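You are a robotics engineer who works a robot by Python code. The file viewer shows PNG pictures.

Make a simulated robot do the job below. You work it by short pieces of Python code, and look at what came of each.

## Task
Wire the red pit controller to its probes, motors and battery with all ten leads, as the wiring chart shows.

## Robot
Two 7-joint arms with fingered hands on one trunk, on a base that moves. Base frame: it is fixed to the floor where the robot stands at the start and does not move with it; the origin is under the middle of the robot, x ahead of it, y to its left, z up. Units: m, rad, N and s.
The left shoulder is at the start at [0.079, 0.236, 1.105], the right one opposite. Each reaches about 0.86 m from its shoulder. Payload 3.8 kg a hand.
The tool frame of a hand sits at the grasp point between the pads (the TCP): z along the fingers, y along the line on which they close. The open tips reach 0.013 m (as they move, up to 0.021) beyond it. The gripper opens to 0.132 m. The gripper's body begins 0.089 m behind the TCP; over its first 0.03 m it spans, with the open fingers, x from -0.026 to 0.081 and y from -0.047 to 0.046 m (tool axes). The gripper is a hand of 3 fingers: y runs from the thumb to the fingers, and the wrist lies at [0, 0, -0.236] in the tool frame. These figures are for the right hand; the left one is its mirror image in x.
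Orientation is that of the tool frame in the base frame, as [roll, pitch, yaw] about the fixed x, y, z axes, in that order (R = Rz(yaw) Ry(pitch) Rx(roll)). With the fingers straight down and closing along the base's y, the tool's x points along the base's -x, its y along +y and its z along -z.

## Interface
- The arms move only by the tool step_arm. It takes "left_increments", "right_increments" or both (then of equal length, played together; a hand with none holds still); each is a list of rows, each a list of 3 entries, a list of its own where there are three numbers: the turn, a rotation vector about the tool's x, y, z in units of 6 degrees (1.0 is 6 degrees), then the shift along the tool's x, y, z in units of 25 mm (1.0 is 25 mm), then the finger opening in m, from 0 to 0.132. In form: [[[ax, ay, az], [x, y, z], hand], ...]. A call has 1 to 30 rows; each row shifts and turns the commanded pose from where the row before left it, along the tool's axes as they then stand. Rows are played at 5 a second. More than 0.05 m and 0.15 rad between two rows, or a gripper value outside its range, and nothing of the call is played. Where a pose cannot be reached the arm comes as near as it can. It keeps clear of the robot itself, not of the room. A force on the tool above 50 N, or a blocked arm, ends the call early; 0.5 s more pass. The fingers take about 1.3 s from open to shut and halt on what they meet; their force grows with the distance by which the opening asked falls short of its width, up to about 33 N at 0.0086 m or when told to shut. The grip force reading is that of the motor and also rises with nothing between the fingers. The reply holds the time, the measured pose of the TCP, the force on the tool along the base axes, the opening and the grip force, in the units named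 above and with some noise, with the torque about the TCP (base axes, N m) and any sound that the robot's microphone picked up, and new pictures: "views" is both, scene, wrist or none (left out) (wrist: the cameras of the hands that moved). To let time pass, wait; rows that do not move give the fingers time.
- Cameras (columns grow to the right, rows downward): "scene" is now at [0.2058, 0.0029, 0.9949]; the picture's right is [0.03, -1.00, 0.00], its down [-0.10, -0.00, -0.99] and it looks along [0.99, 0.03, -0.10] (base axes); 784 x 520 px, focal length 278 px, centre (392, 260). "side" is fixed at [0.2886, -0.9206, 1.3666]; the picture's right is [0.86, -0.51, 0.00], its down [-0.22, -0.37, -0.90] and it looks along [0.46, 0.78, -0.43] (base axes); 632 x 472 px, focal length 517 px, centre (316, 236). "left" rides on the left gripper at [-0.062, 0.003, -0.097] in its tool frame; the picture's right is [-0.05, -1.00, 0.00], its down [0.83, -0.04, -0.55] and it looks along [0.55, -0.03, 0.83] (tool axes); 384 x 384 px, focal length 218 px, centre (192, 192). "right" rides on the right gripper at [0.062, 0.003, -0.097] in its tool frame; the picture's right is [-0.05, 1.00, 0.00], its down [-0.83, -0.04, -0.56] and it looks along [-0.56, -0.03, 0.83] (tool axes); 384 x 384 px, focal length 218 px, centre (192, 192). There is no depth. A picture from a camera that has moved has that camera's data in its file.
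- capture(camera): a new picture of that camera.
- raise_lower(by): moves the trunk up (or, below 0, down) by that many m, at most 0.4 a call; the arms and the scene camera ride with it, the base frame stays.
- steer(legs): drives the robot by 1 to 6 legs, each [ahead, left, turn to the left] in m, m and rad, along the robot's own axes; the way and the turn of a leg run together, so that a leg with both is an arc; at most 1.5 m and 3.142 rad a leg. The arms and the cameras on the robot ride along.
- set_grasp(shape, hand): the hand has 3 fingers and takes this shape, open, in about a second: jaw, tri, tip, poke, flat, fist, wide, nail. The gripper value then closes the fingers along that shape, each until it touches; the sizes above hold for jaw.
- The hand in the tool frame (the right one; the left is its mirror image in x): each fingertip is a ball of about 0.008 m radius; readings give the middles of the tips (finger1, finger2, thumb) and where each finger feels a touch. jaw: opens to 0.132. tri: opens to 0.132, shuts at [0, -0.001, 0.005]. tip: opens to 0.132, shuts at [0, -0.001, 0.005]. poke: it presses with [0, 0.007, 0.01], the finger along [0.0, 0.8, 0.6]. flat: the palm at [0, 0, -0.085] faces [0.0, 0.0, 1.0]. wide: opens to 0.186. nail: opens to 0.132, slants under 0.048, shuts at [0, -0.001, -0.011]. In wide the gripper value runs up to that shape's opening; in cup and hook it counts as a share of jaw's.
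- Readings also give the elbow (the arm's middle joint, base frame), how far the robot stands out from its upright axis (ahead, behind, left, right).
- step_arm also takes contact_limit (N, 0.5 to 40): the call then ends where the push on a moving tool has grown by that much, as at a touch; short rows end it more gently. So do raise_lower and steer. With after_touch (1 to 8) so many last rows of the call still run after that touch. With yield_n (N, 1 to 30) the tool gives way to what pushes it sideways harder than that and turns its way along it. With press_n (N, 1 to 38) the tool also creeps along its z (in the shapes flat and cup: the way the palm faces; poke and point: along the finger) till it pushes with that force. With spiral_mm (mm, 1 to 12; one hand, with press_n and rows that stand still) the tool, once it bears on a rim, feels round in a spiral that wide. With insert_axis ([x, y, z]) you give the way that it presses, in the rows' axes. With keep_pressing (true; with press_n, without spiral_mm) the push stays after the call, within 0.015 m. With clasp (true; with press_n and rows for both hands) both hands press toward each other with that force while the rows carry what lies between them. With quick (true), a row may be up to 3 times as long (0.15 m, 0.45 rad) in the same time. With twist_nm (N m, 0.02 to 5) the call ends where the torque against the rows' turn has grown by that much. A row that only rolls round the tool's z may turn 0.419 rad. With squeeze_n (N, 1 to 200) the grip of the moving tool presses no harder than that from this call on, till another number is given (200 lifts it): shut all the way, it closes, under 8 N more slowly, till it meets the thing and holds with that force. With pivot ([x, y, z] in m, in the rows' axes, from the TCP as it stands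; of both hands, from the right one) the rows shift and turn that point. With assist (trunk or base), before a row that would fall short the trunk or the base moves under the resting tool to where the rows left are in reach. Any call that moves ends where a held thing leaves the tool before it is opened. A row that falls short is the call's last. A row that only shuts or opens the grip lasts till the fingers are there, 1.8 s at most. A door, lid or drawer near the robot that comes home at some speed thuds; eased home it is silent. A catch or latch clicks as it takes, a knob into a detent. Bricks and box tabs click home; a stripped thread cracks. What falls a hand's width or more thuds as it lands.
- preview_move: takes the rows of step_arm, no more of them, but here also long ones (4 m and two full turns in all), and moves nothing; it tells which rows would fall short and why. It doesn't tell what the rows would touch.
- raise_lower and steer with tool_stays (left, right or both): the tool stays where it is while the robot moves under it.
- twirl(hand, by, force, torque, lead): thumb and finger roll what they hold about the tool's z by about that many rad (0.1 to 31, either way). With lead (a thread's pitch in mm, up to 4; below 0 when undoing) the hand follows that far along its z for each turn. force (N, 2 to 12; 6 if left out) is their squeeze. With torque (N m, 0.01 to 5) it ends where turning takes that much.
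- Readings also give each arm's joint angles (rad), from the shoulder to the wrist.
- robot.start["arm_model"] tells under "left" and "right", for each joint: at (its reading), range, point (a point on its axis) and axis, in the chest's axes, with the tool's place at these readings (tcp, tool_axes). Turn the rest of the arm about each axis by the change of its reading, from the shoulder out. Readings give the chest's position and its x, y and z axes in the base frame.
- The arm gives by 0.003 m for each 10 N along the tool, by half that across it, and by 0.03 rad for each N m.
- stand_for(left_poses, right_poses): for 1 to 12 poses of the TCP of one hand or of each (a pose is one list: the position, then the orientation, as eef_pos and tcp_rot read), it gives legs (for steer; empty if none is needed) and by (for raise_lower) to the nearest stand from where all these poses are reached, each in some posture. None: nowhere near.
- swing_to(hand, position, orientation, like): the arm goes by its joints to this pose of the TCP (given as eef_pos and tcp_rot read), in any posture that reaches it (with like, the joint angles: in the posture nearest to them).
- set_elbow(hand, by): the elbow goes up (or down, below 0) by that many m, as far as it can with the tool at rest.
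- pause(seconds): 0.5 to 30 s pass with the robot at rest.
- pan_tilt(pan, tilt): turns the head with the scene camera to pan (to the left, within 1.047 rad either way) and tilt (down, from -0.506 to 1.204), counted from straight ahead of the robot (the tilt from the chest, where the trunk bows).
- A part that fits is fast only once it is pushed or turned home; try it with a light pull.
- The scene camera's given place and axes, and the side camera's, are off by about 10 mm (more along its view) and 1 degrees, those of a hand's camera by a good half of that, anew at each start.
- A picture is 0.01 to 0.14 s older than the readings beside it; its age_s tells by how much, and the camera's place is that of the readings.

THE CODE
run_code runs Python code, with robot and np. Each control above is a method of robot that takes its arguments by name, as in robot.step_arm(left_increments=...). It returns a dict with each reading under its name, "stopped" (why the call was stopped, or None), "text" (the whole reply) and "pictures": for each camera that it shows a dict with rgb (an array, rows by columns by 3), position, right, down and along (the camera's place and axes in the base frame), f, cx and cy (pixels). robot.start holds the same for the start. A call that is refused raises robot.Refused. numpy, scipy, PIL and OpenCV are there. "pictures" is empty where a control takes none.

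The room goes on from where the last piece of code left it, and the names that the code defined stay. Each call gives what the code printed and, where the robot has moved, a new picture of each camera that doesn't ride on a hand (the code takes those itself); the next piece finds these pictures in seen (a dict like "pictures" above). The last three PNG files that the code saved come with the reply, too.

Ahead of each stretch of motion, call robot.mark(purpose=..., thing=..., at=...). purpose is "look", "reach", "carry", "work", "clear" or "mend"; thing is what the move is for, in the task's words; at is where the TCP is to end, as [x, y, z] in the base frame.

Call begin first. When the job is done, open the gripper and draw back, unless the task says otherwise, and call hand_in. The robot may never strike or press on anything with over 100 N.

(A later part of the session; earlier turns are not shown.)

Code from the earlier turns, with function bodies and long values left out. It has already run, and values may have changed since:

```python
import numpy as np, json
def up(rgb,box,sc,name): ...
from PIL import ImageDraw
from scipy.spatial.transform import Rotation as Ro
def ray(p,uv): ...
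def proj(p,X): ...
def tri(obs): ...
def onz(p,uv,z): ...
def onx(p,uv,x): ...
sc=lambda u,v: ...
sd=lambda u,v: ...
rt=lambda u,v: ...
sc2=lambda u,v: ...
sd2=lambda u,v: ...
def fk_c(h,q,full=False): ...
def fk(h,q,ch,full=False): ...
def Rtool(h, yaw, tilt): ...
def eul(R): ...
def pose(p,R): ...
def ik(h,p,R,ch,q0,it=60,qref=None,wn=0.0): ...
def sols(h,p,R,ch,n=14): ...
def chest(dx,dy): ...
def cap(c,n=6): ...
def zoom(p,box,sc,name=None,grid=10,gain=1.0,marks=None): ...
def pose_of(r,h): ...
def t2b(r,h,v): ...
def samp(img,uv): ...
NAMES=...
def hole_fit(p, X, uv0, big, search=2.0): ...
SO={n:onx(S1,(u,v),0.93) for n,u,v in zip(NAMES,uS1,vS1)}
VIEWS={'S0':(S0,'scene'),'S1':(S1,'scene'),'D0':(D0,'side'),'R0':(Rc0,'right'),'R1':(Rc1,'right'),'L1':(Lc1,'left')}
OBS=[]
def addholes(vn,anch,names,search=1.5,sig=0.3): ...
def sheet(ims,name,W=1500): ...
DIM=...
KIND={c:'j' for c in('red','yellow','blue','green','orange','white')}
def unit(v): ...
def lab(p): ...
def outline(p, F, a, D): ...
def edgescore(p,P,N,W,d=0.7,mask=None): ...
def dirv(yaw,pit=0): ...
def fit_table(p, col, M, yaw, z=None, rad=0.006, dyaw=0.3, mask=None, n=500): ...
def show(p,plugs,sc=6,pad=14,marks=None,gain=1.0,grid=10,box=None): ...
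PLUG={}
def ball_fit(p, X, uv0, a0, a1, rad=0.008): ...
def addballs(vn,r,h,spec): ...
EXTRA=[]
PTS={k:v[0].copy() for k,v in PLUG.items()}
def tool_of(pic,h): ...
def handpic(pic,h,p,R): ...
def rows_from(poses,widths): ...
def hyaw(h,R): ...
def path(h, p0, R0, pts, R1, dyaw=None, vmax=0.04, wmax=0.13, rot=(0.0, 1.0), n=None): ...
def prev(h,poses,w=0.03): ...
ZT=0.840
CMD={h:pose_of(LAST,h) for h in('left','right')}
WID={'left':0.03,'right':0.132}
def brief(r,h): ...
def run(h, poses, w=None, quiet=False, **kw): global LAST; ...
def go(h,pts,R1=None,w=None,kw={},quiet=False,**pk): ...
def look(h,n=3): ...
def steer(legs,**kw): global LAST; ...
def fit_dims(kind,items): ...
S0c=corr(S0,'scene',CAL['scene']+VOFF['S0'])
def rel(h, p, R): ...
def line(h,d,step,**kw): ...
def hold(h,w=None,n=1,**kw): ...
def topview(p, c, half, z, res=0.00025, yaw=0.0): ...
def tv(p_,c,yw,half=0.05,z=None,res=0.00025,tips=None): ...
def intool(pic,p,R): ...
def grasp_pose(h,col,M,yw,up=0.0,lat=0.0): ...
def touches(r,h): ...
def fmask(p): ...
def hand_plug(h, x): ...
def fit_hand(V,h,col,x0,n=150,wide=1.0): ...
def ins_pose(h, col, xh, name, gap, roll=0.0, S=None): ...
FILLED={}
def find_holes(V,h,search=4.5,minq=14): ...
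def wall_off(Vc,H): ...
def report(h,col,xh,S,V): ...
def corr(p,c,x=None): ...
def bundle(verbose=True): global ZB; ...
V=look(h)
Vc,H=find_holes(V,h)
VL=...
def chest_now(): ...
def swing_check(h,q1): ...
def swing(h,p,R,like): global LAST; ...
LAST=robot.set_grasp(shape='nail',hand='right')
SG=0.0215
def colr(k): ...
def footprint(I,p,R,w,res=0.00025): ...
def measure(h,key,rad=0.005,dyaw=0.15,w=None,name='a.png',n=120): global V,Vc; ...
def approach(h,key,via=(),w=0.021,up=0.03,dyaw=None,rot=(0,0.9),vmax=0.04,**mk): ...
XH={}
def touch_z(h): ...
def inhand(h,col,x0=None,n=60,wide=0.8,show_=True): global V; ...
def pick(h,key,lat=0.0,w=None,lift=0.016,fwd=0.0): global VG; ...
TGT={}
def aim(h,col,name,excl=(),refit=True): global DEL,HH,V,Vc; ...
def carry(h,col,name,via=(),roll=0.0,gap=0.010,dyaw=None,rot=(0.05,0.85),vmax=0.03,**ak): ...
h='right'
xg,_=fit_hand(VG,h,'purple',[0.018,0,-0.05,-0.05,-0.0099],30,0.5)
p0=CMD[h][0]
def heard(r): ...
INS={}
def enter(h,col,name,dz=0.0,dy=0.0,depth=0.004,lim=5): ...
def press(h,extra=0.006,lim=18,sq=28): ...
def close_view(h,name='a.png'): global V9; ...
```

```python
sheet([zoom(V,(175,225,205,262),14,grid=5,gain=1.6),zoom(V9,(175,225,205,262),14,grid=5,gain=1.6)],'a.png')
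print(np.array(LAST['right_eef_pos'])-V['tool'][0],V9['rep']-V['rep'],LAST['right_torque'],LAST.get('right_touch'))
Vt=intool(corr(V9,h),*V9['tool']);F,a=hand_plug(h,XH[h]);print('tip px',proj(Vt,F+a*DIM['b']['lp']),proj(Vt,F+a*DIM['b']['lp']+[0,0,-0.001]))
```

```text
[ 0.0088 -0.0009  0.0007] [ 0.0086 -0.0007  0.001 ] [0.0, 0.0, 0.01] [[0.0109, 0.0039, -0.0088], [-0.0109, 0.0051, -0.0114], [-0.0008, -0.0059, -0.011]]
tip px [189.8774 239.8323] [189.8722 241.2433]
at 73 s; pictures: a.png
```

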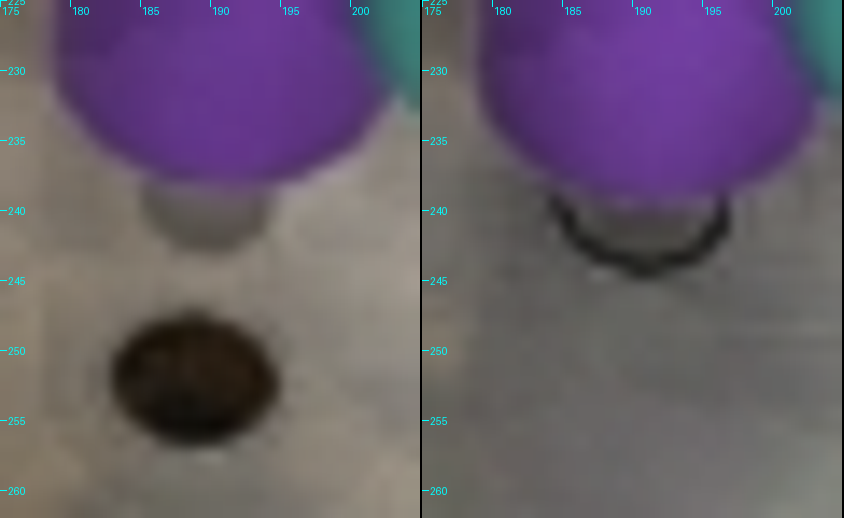

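```python
p0,R0=CMD[h]
run(h,[(p0,R0)]+[(p0+[0.001*i,0.0003,0.0003],R0) for i in list(range(1,7))+[6,6]],0.0,contact_limit=10,squeeze_n=28)
print('to home',INS[h]['home']-LAST[h+'_eef_pos'][0]);V10=look(h,2)
sheet([zoom(v,(170,180,215,275),6,grid=5,gain=1.6) for v in(V,V9,V10)],'a.png')
```

```text
t 74.9 right p [0.9103, -0.2879, 0.8745] rot [-3.126, 0.042, -3.032] F [-3.9, 1.3, 2.2] w 0.005 g 27.9 q [1.773, 1.094, -1.25, 1.257, 1.585, -1.517, -1.115] elb [0.6322, -0.4168, 1.1149] stop stopped in row 7 (right hand): the force on the tool changed by as much as was asked; the commanded pose now lies on the row's line, as far along as the tool got
   right_touch: [[0.0105, 0.0054, -0.0088], [-0.0102, 0.0048, -0.0117], [-0.0013, -0.006, -0.0108]]
   stopped in row 7 (right hand): the force on the tool changed by as much as was asked; the commanded pose now lies on the row's line, as far along as the tool got
   off aim mm [-3.4 -0.2  0.3] mrad [-2.  3. -0.]
to home 0.0065591680474224034
at 75 s; pictures: scene, side, a.png
```

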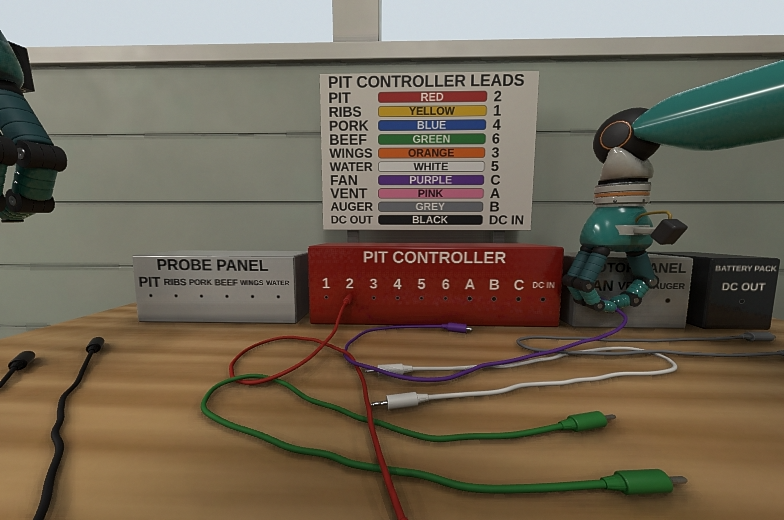

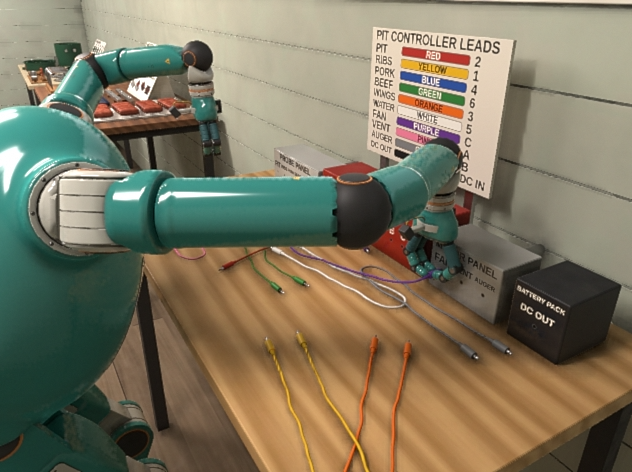

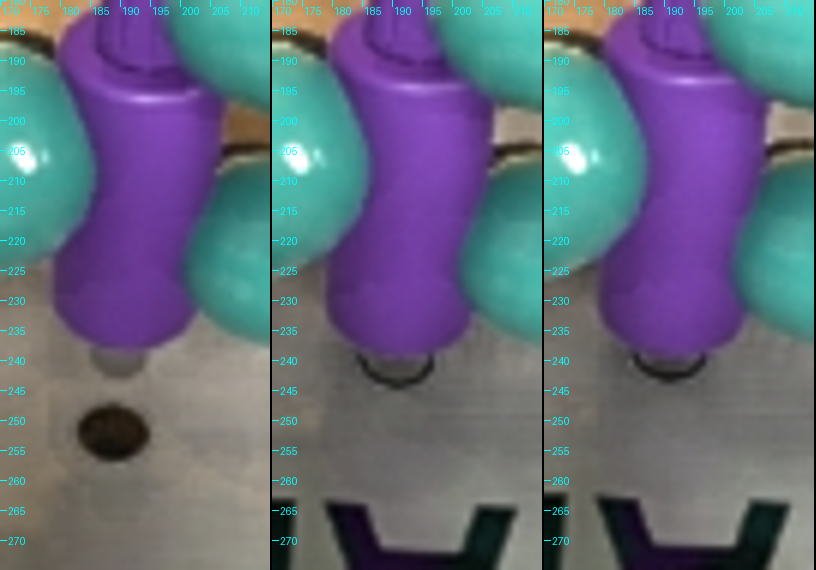

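```python
p0,R0=CMD[h]
run(h,[(p0,R0)]+[(p0+np.array([0.0,0.0005,0.0021])*t,R0) for t in(0.4,0.8,1,1,1)],0.0,squeeze_n=12)
V11=look(h,2)
sheet([zoom(v,(170,180,215,275),6,grid=5,gain=1.6) for v in(V,V10,V11)],'a.png')
```

```text
t 76.0 right p [0.9086, -0.2872, 0.8738] rot [-3.126, 0.04, -3.033] F [-3.48, 0.28, 0.69] w 0.0046 g 12.2 q [1.777, 1.094, -1.25, 1.257, 1.585, -1.522, -1.115] elb [0.6322, -0.4168, 1.1149] stop None
   right_touch: [[0.0098, 0.0039, -0.0076], [-0.0104, 0.0057, -0.0096], [-0.0014, -0.0065, -0.0114]]
   off aim mm [-1.7  0.2 -2.8] mrad [-0.  2. -1.]
at 76 s; pictures: scene, side, a.png
```

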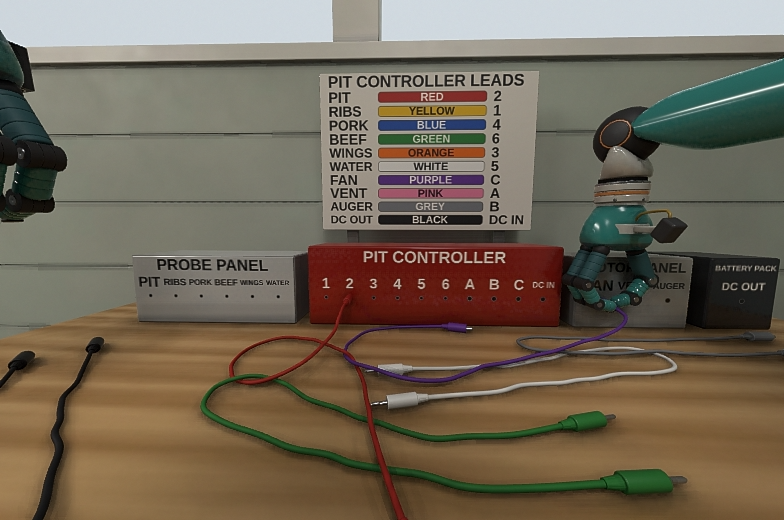

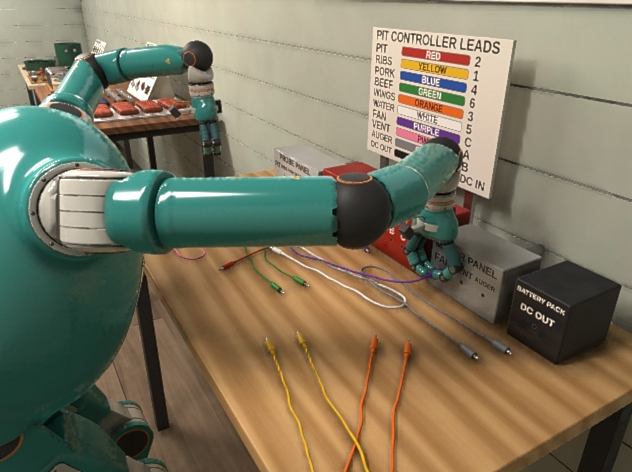

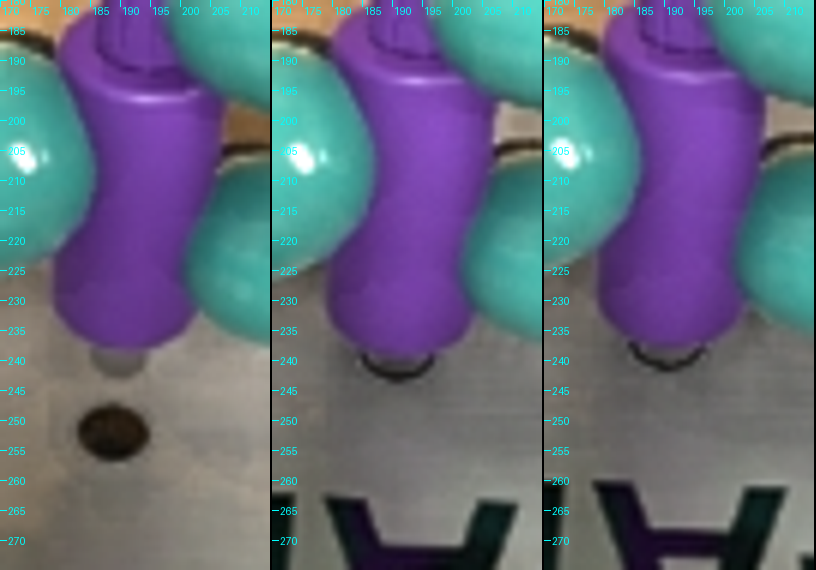

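```python
p0,R0=CMD[h]
run(h,[(p0,R0)]*2+[(p0+[0.0012*i,0.0,0.0006],R0) for i in list(range(1,10))+[9,9]],0.0,contact_limit=15,squeeze_n=30)
print('to home',INS[h]['home']-LAST[h+'_eef_pos'][0],LAST['right_torque']);V12=look(h,2)
sheet([zoom(v,(170,180,215,275),6,grid=5,gain=1.6) for v in(V,V11,V12)],'a.png')
```

```text
t 78.1 right p [0.9097, -0.2872, 0.8744] rot [-3.128, 0.038, -3.034] F [-5.2, 0.3, 1.5] w 0.0032 g 29.7 q [1.775, 1.087, -1.246, 1.244, 1.585, -1.527, -1.122] elb [0.634, -0.4154, 1.1144] stop stopped in row 8 (right hand): the force on the tool changed by as much as was asked; the commanded pose now lies on the row's line, as far along as the tool got
   right_touch: [[0.0098, 0.0039, -0.0095], [-0.0107, 0.0052, -0.0105], [-0.001, -0.0063, -0.0099]]
   stopped in row 8 (right hand): the force on the tool changed by as much as was asked; the commanded pose now lies on the row's line, as far along as the tool got
   off aim mm [-11.4   0.2  -2.8] mrad [ 2.  4. -2.]
to home 0.007159168047422448 [0.01, -0.07, -0.02]
at 78 s; pictures: scene, side, a.png
```

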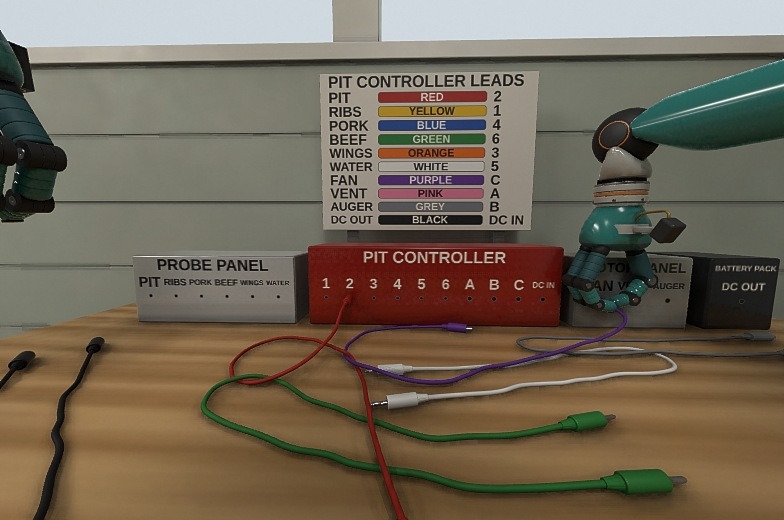

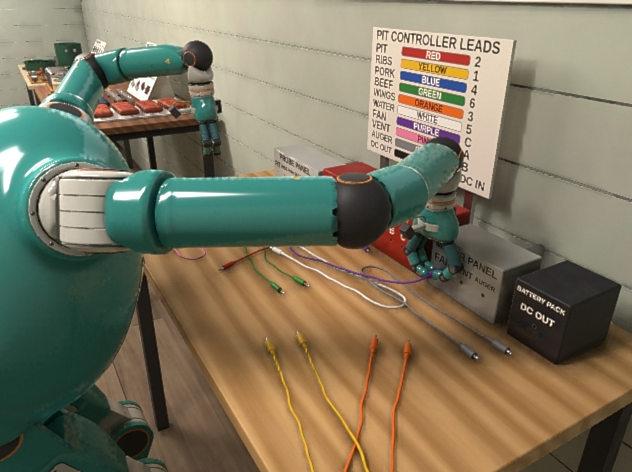

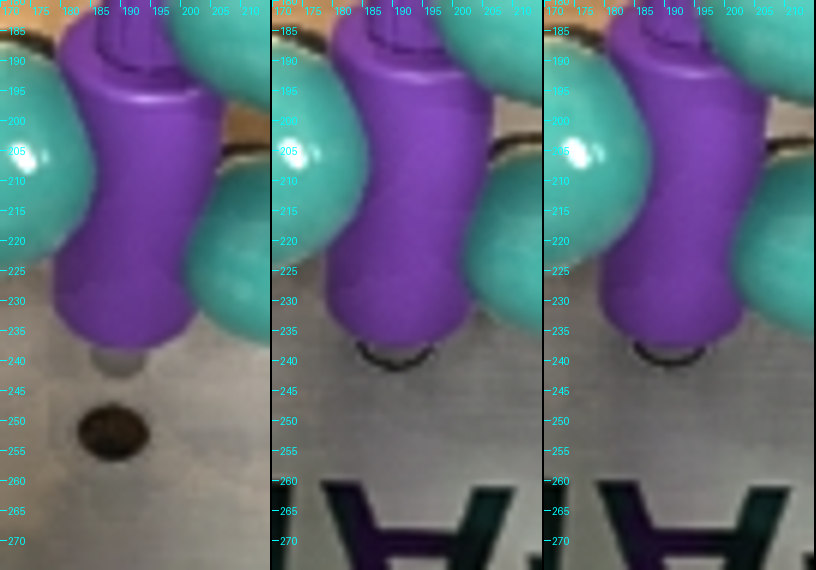

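```python
def pivot(h,pt,rv,shift=(0,0,0),n=4,still=2,**kw):
    p0,R0=CMD[h];ps=[(p0,R0)]
    for t in list(np.arange(1,n+1)/n)+[1]*still:
        Q=Ro.from_rotvec(np.array(rv)*t).as_matrix();ps.append((p0+pt-Q@pt+np.array(shift)*t,Q@R0))
    return run(h,ps,**kw)
robot.mark(purpose="mend",thing="purple lead's plug, cocked in the FAN socket",at=list(CMD[h][0]))
F,a=hand_plug(h,XH[h]);arm=CMD[h][1]@(F+a*0.006)
pivot(h,arm,[0,np.radians(5),0],shift=[-0.0018,0,0])
V13=look(h,2)
p0,R0=CMD[h]
run(h,[(p0,R0)]+[(p0+[0.001*i,0.0,0.0],R0) for i in list(range(1,7))+[6,6]],0.0,contact_limit=10)
print('to home',INS[h]['home']-LAST[h+'_eef_pos'][0],LAST['right_torque']);V14=look(h,2)
sheet([zoom(v,(170,175,215,275),6,grid=5,gain=1.6) for v in(V,V12,V13,V14)],'a.png')
```

```text
t 79.3 right p [0.9091, -0.2887, 0.8769] rot [-3.137, -0.046, -3.033] F [-0.53, -0.23, 0.22] w 0.0026 g 29.9 q [1.798, 1.03, -1.251, 1.124, 1.621, -1.609, -1.185] elb [0.6432, -0.4006, 1.1133] stop None
   right_touch: [[0.0114, 0.004, -0.007], [-0.0108, 0.0046, -0.0099], [-0.0016, -0.0059, -0.0091]]
   off aim mm [ 2.  -1.5  0.4] mrad [-0. -3.  1.]
t 81.0 right p [0.9095, -0.2873, 0.8764] rot [-3.136, -0.047, -3.037] F [-2.9, -0.6, 1.3] w 0.0026 g 29.7 q [1.798, 1.025, -1.248, 1.112, 1.618, -1.613, -1.185] elb [0.6446, -0.399, 1.1125] stop stopped in row 6 (right hand): the force on the tool changed by as much as was asked; the commanded pose now lies on the row's line, as far along as the tool got
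   right_touch: [[0.0119, 0.0043, -0.0074], [-0.0106, 0.0052, -0.0092], [-0.001, -0.0058, -0.0095]]
   stopped in row 6 (right hand): the force on the tool changed by as much as was asked; the commanded pose now lies on the row's line, as far along as the tool got
   off aim mm [-3.6 -0.1 -0.1] mrad [-1. -2. -3.]
to home 0.007359168047422426 [-0.02, -0.03, -0.01]
at 81 s; pictures: scene, side, a.png
```

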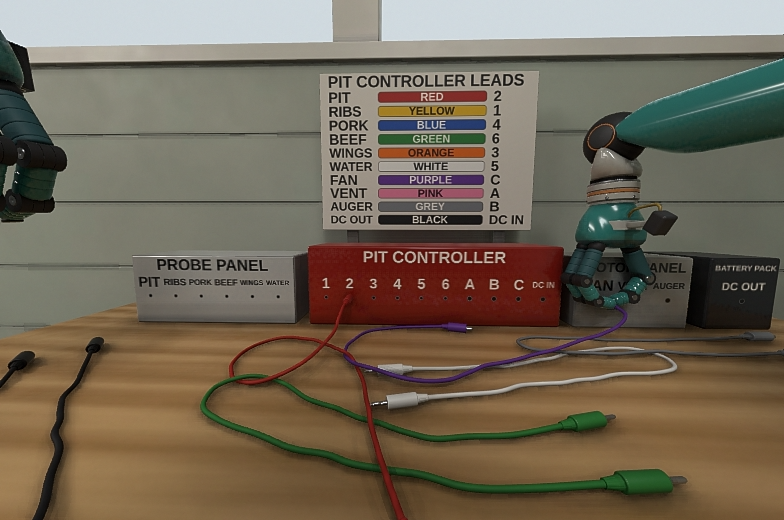

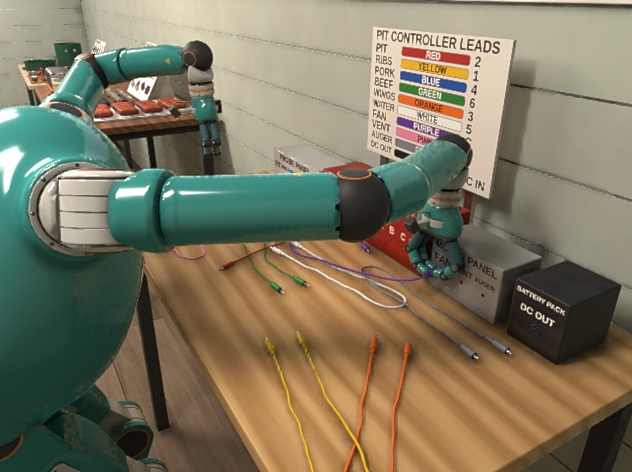

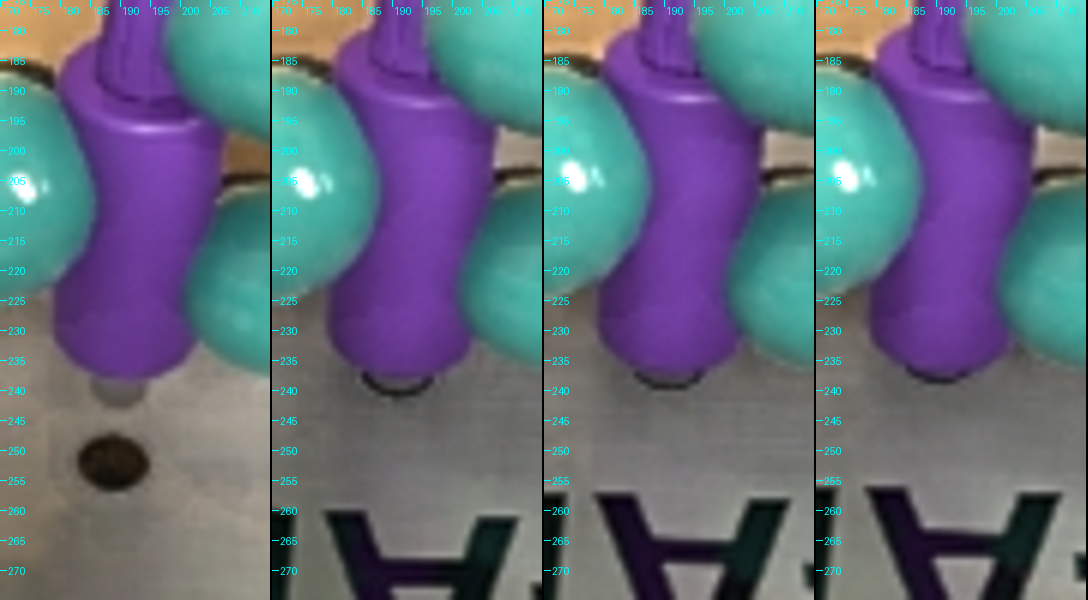

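```python
def circ(p,C,a,r_,n=60):
    e1=unit(np.cross(a,[0,0,1.]));e2=np.cross(a,e1);th=np.linspace(0,2*np.pi,n);return proj(p,C+r_*(np.cos(th)[:,None]*e1+np.sin(th)[:,None]*e2))
def drawc(p,circs,box,sc=9,gain=1.5):
    im=zoom(p,box,sc,grid=5,gain=gain);d=ImageDraw.Draw(im)
    for c in circs:
        for q in c:d.point([(q[0]-box[0])*sc,(q[1]-box[1])*sc],fill=(0,255,0))
    return im
VGc=corr(VG,h);pg,Rg=VG['tool'];Fg,ag=hand_plug(h,xg);Mg=pg+Rg@(Fg-ag*0.0127);ab=Rg@ag
Mg,yg,q=fit_table(VGc,'purple',Mg,np.arctan2(ab[1],ab[0]),z=ZT+0.0064,rad=0.001,dyaw=0.03,n=20,mask=fmask(VGc));a1=dirv(yg)
D=DIM['b'];i1=drawc(VGc,[circ(VGc,Mg+a1*s_,a1,r_) for s_,r_ in((D['L']/2,D['rb']),(-D['L']/2,D['rb']),(D['L']/2+D['lp'],0.00275),(-D['L']/2-0.010,0.0026))],(170,160,215,250))
V14c=corr(V14,h);S=SO['FAN'];uvh=np.array([190.5,238.6-0.00345*0.71*218.4/0.121]);Sx=onx(V14c,uvh,S[0]);print(Sx,S,Mg)
ims=[i1]
for pit in(0,5):
    a2=dirv(0,np.radians(pit));F2=Sx-a2*0.004
    ims.append(drawc(V14c,[circ(V14c,F2+a2*s_,a2,r_) for s_,r_ in((0,D['rb']),(-D['L'],D['rb']),(0.004,0.00345),(-D['L']-0.010,0.0026))],(170,160,215,250)))
sheet(ims,'a.png')
```

```text
[ 0.9342 -0.2876  0.8822] [ 0.9342 -0.2884  0.8839] [ 0.8476 -0.0724  0.8464]
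at 81 s; pictures: a.png
```

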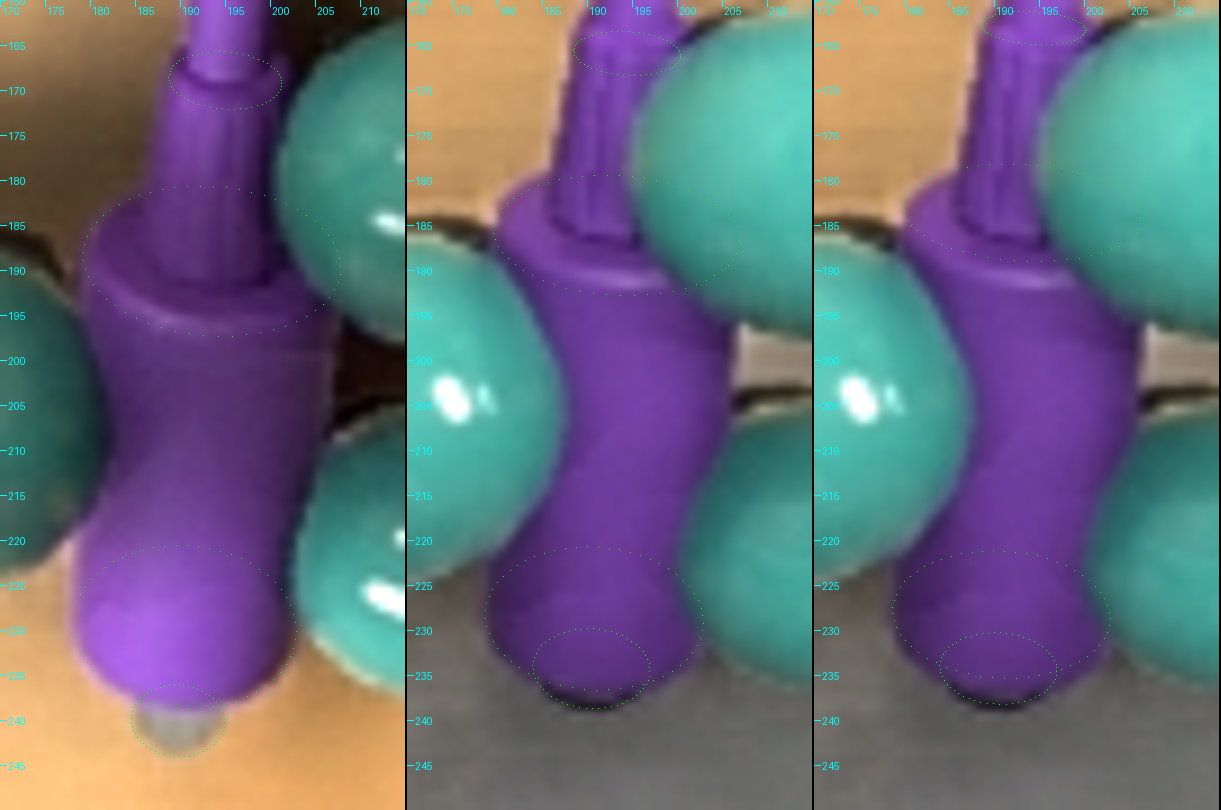

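```python
robot.mark(purpose="work",thing="purple lead's plug, into socket FAN",at=list(CMD[h][0]+[0.004,0,0]))
p0,R0=CMD[h]
run(h,[(p0,R0)]+[(p0+[0.0012*i,0.0,0.0003],R0) for i in list(range(1,7))+[6,6,6]],0.0,contact_limit=20)
print('to home',INS[h]['home']-LAST[h+'_eef_pos'][0],LAST['right_torque']);V15=look(h,2)
sheet([zoom(v,(170,175,215,275),6,grid=5,gain=1.6) for v in(V14,V15)],'a.png')
```

```text
t 83.0 right p [0.9131, -0.2879, 0.8783] rot [-3.136, -0.054, -3.037] F [-12.28, -1.43, 0.34] w 0.0025 g 30.3 q [1.805, 1.002, -1.248, 1.068, 1.614, -1.621, -1.208] elb [0.6472, -0.3891, 1.1128] stop None
   right_touch: [[0.0102, 0.0046, -0.0064], [-0.0107, 0.0052, -0.0092], [-0.0029, -0.0061, -0.0091]]
   heard: snap
   off aim mm [-3.6 -0.6  1.6] mrad [-1.  7.  0.]
to home 0.0037591680474223788 [0.0, -0.09, -0.03]
at 83 s; pictures: scene, side, a.png
```

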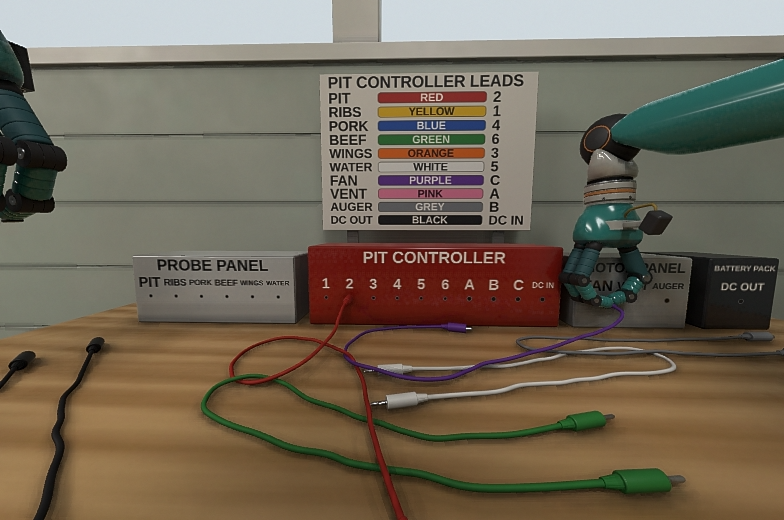

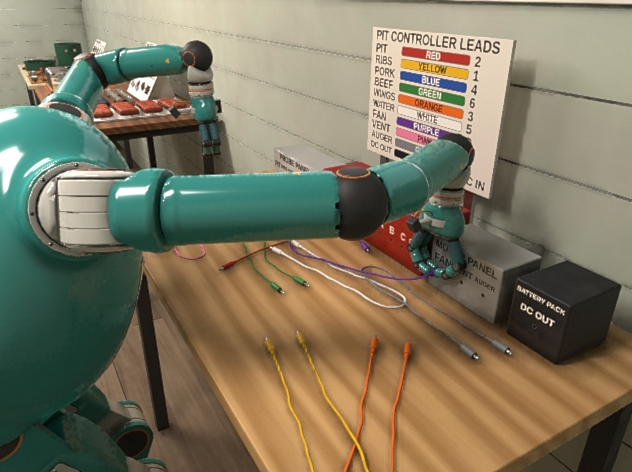

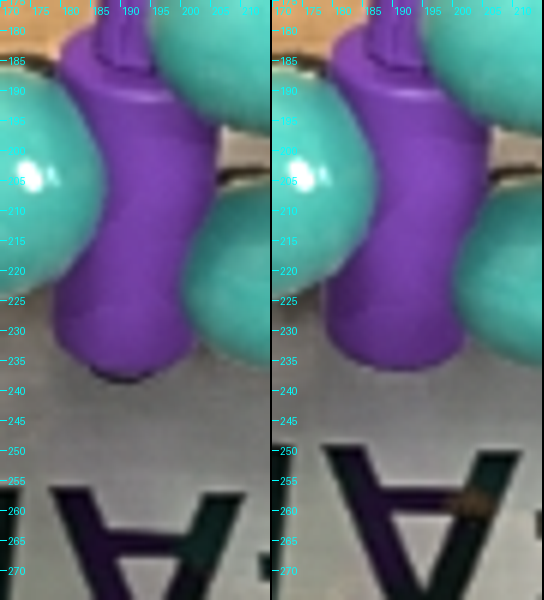

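```python
def pull(h):
    F=LAST.get(h+'_mean force',LAST[h+'_wrist_force'])[0];b=(-F+3.0)/2700;p0,R0=CMD[h]
    run(h,[(p0,R0)]+[(p0-[b*t,0,0],R0) for t in(0.5,0.9,1,1,1)],0.0,quiet=True);Fp=LAST[h+'_mean force'];print('pull',Fp,heard(LAST),LAST[h+'_eef_pos']);return Fp[0]
def release(h,w=0.020):
    F=np.array(LAST[h+'_mean force']);p0,R0=CMD[h];p1=p0+[F[0]/2700,0,0]
    robot.mark(purpose="clear",thing=f"{INS[h]['col']} lead's plug in socket {INS[h]['name']}",at=[float(v) for v in p1+[-0.02,0,0.04]])
    run(h,[(p0,R0),(p1,R0),(p1,R0)],[0.0,w],quiet=True);FILLED[INS[h]['name']]=INS[h]['col'];print('released',LAST[h+'_width'],LAST[h+'_wrist_force'],LAST.get(h+'_touch'),heard(LAST))
    return [p1+[-0.006,0,0.02],p1+[-0.02,0,0.045]]
VIEWS['R2']=(V,h);OBS.append(('R2','FAN',HH['FAN'][0],0.2))
EXTRA+= [lambda X,idx,zt:(X[idx['2'],0]-0.9297)/0.0007,lambda X,idx,zt:(X[idx['FAN'],0]-0.9303)/0.0007,lambda X,idx,zt:(X[idx['FAN'],2]-0.8863)/0.0005]
VLc,HL=find_holes(VL,'left');VIEWS['L4']=(VL,'left')
for n in('RIBS','PORK','BEEF','WINGS','WATER'):
    uv,q=hole_fit(VLc,SO[n],proj(VLc,SO[n]),False,3.0);print(n,(uv-proj(VLc,SO[n])).round(1),round(q));OBS.append(('L4',n,uv,0.25))
for k in('blue1','blue2','black1'):
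    Mk,yk,_=fit_table(VLc,colr(k),*PLUG[k],z=ZT+DIM[KIND[colr(k)]]['rb'],rad=0.004,dyaw=0.08,n=60);OBS.append(('L4',k,proj(VLc,Mk),0.5));PLUG[k]=[Mk,yk]
bundle()
if pull(h)>1.2:
    via=release(h);p0,R0=CMD[h]
    robot.mark(purpose="reach",thing="purple lead's second plug",at=[0.843,-0.061,0.855])
    ps=path(h,p0,R0,via+[[0.85,-0.22,0.94],[0.825,-0.10,0.93],[0.835,-0.061,0.895]],Rtool(h,np.radians(-89),0.0),rot=(0.25,0.85),vmax=0.035)
    run(h,ps,[0.02 if i<3 else 0.132 for i in range(len(ps)-1)])
    PLUG['purple2'][0]=PTS['purple2'].copy();measure(h,'purple2')
```

```text
RIBS [-0.1  0.1] 89
PORK [-0.2 -0.1] 93
BEEF [-0.2 -0.1] 95
WINGS [-0.2 -0.1] 99
WATER [-0.3 -0.1] 96
{'S0': 0.54, 'S1': 0.24, 'D0': 0.46, 'R0': 0.28, 'R1': 0.39, 'L1': 0.31, 'L2': 0.05, 'S2': 0.17, 'L3': 0.17, 'S5': 0.25, 'R2': 0.03, 'L4': 0.18, 'tips': 0.69, 'prior': 0.37, 'struct': 0.81}
scene [-7.7  2.2 20.8 -5.3 -2.8 -3.4 -0.9] +- [1.1 1.2 1.3 2.3 2.3 0.9 2.8]
side [-4.4 -1.9  6.9  2.9  1.3 -3.3 -0.9] +- [3.2 2.3 7.  2.4 2.9 2.4 6.1]
left [ 6.8 -0.7 -4.8  0.4  5.7 -0.3  3.2] +- [0.8 0.7 1.3 4.6 4.4 3.  7.4]
right [-1.2  0.2  7.3  5.3  1.6  8.1  2.4] +- [0.5 0.6 0.8 2.6 2.2 2.3 3.6]
table 0.8403 +- 0.0007
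PIT [0.931  0.4065 0.8843] [1.5 1.4 0.8]
WATER [0.9316 0.2019 0.8843] [1.2 0.9 0.8]
1 [0.9318 0.1261 0.8844] [1.  0.7 0.8]
DCIN [ 0.9332 -0.2066  0.8843] [1.2 0.8 0.8]
FAN [ 0.9332 -0.288   0.8844] [1.3 0.9 0.8]
AUGER [ 0.9337 -0.3922  0.8843] [1.5 1.1 0.8]
DCOUT [ 0.934  -0.5005  0.8842] [1.7 1.4 0.8]
pull [4.89, -2.32, 0.23] [] [0.9128, -0.2875, 0.8786]
released 0.0205 [-0.4, 0.2, -0.3] None []
t 89.6 right p [0.8344, -0.0598, 0.8945] rot [3.139, 0.004, 1.594] F [0.0, -0.1, 0.0] w 0.1318 g 0.1 q [1.936, 0.764, -1.3, 1.463, 1.63, -1.576, 1.098] elb [0.6772, -0.312, 1.1279] stop None
   off aim mm [-0.6  1.2 -0.5] mrad [-4. -3.  6.]
purple2 [ 0.909  -0.0733  0.8463] yaw -104.9 score 957 moved mm [ 6.4 -4.9 -0.6]
at 90 s; pictures: scene, side, a.png
```

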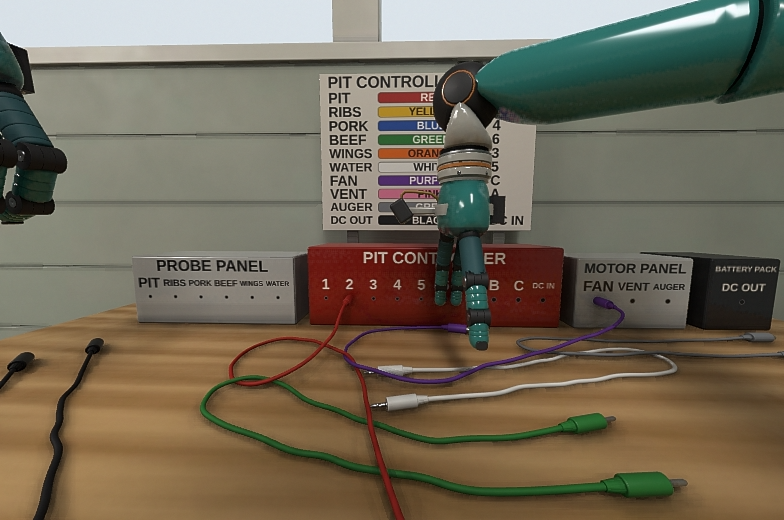

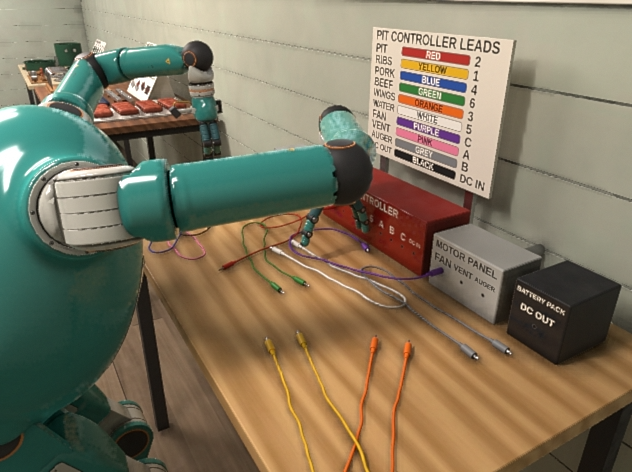

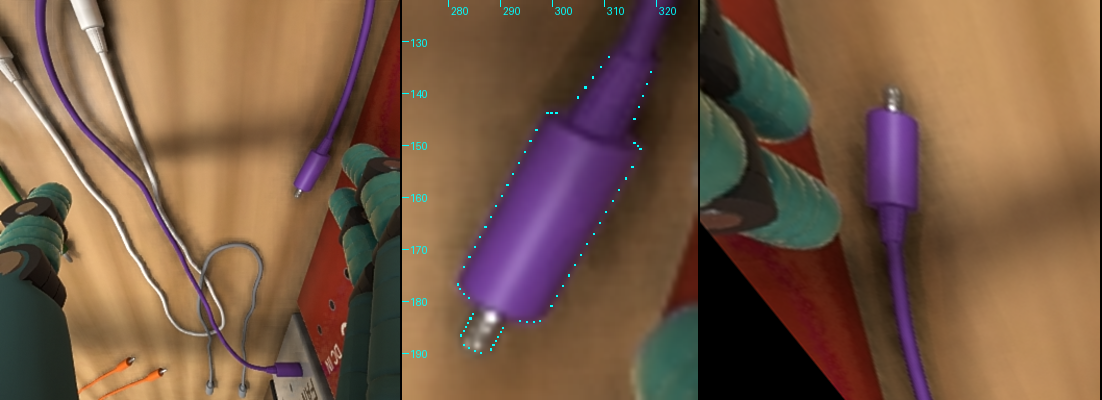

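```python
A=lab(Vc)[...,1];pts=[]
for v in(40,70,100,125,200,240,270):
    row=A[v];us=np.where((row[240:]>24)&(lab(Vc)[v,240:,2]>5))[0]
    if len(us):pts.append(onz(Vc,(240+us[0],v+0.5),ZT))
print(np.array(pts))
DIM['b'].update(rp=0.00275,lp=0.0088)
PLUG['purple9']=[Mg,yg]
ims=fit_dims('b',[(Vc,'purple2'),(VGc,'purple9'),(S0c,'pink2')])
sheet(ims+[zoom(V,(255,335,300,370),8,grid=5,gain=1.5)],'a.png')
```

```text
[[ 0.9346 -0.002   0.84  ]
 [ 0.9348 -0.0165  0.84  ]
 [ 0.9357 -0.0331  0.84  ]
 [ 0.9395 -0.0489  0.84  ]
 [ 0.9347 -0.1573  0.84  ]
 [ 0.9361 -0.2021  0.84  ]]
{'rb': 6.2, 'L': 25.6, 'lp': 8.0, 'rp': 2.15, 'ls': 10.0, 'r1': 3.55, 'r2': 2.7}
at 90 s; pictures: a.png
```

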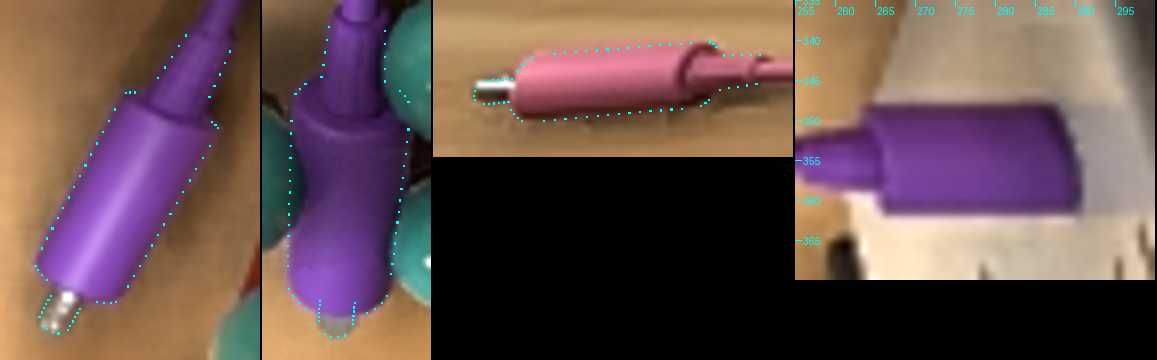

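```python
DIM['b'].update(rb=0.0062,L=0.0256,rp=0.00255,lp=0.0083,r1=0.0037,r2=0.0026)
for n in NAMES:SO[n][2]=0.885
Rk=Ro.from_rotvec([0,np.radians(3),0]).as_matrix()@Rtool(h,np.radians(-90),0.0)
print('tips',[(Rk@np.array(t)).round(4) for t in LAST['right_fingertips']])
zr=ZT+0.002+0.008-(Rk@np.array([0,0.074,0.0052]))[2]
robot.mark(purpose="work",thing="purple lead's second plug, raked away from the controller",at=[0.787,-0.064,zr])
p,R=rel(h,np.array([0.849,-0.101,zr]),Rk);p0,R0=CMD[h]
run(h,path(h,p0,R0,[p+[0,0,0.018]],R,vmax=0.02))
run(h,path(h,*CMD[h],[p],R,vmax=0.005),contact_limit=4)
if not LAST['stopped']:
    run(h,path(h,*CMD[h],[p+[0,0.036,0],p+[-0.012,0.038,0],p+[-0.062,0.038,0]],R,vmax=0.009))
V=look(h);sheet([zoom(V,(0,0,384,384),1.4,grid=50)],'a.png')
```

```text
tips [array([ 0.0735,  0.0125, -0.0089]), array([ 0.0733, -0.0114, -0.0092]), array([-0.0744, -0.0001, -0.0009])]
t 91.0 right p [0.8474, -0.1027, 0.8787] rot [-3.086, -0.007, 1.567] F [0.6, 0.6, 0.2] w 0.1318 g 0.1 q [1.88, 0.822, -1.288, 1.398, 1.653, -1.583, 0.991] elb [0.6732, -0.3366, 1.1163] stop None
   off aim mm [-2.2 -0.5  1.1] mrad [3. 1. 2.]
t 92.4 right p [0.8494, -0.1014, 0.8615] rot [-3.087, -0.005, 1.569] F [0.8, -0.1, -0.2] w 0.1318 g 0.1 q [1.854, 0.808, -1.297, 1.389, 1.63, -1.559, 0.988] elb [0.6739, -0.3349, 1.1089] stop None
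   off aim mm [-0.2  0.8  1.9] mrad [ 1. -0.  4.]
t 95.4 right p [0.7888, -0.0635, 0.8618] rot [-3.089, -0.007, 1.566] F [0.0, 0.5, 1.2] w 0.1318 g 0.0 q [1.864, 0.815, -1.302, 1.637, 1.634, -1.543, 1.23] elb [0.6743, -0.3357, 1.1101] stop None
   off aim mm [1.2 0.7 2.2] mrad [ 3. -2.  1.]
at 95 s; pictures: scene, side, a.png
```

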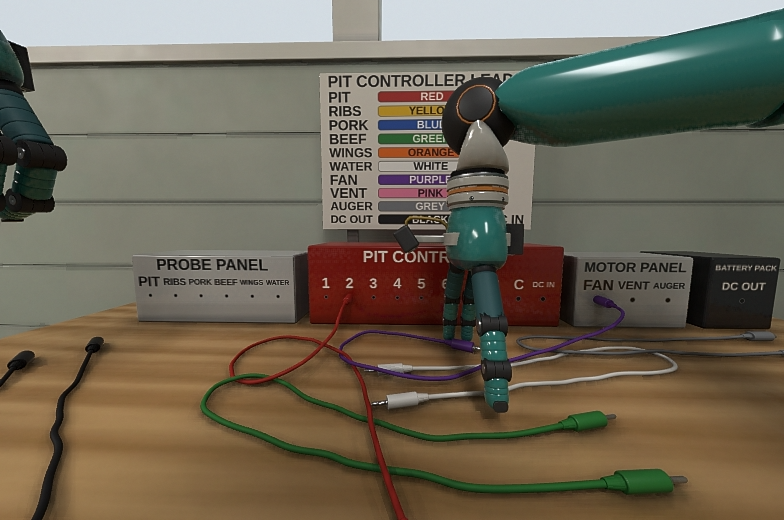

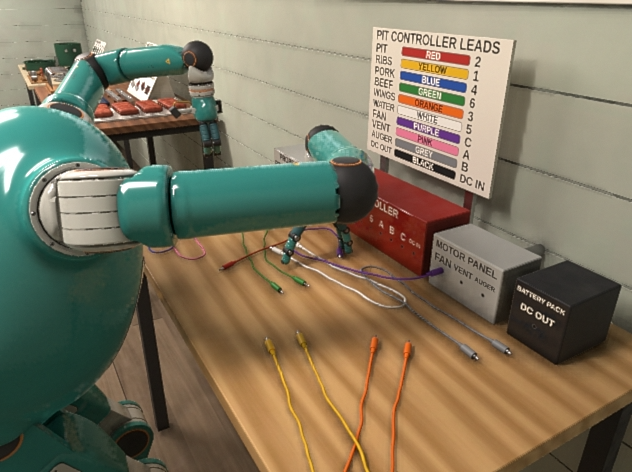

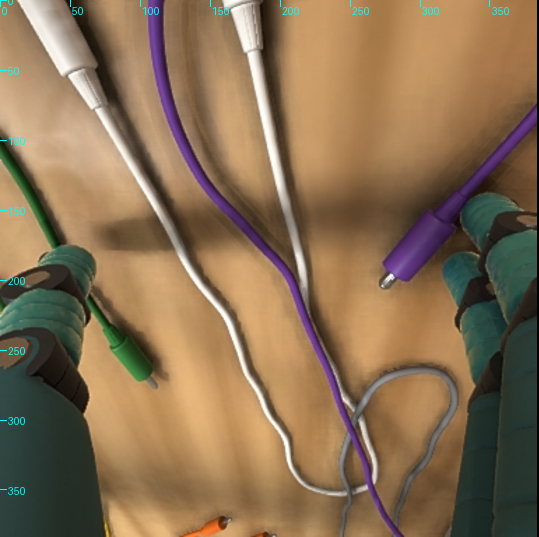

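```python
Vc=corr(V,h);M0=onz(Vc,(302,175),ZT+0.0062);M,yw,q=fit_table(Vc,'purple',M0,np.radians(-120),rad=0.003,dyaw=0.2,mask=fmask(Vc),n=100);PLUG['purple2']=[M,yw];print(M,np.degrees(yw),q)
def approach(h,key,via=(),w=0.021,up=0.028,dyaw=None,rot=(0,0.9),vmax=0.04,wait=0,over=0.035,**mk):
    p,R=grasp_pose(h,colr(key),*PLUG[key],up=up);p0,R0=CMD[h]
    ps=path(h,p0,R0,list(via)+([p+[0,0,over]] if over else [])+[p],R,dyaw=dyaw,rot=rot,vmax=vmax);ps.append(ps[-1]);t=prev(h,ps[:31],w)
    if not t.startswith('every row'): print(t);return False
    robot.mark(purpose="reach",thing=f"{colr(key)} lead's plug",at=[float(v) for v in p-[0,0,up]])
    run(h,ps,[WID[h] if i<wait else w for i in range(len(ps)-1)])
    if LAST['stopped']: return False
    measure(h,key,**mk);return True
p0=CMD[h][0]
approach(h,'purple2',via=[p0+[0.003,0,0.03]],wait=3,vmax=0.015,over=0.02,rot=(0.2,0.9))
```

```text
[ 0.8451 -0.0675  0.8462] -118.65341889482171 928.0447129663529
t 97.9 right p [0.8483, -0.0586, 0.8679] rot [3.14, 0.052, 1.074] F [0.5, 0.4, -0.3] w 0.0269 g 0.0 q [1.93, 0.695, -1.344, 1.344, 1.613, -1.578, 1.566] elb [0.6832, -0.296, 1.1131] stop None
   off aim mm [-1.   1.2  0.9] mrad [-0. -2.  3.]
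purple2 [ 0.8487 -0.0699  0.8462] yaw -122.4 score 1012 moved mm [ 3.6 -2.4  0. ]
at 98 s; pictures: scene, side, a.png
```

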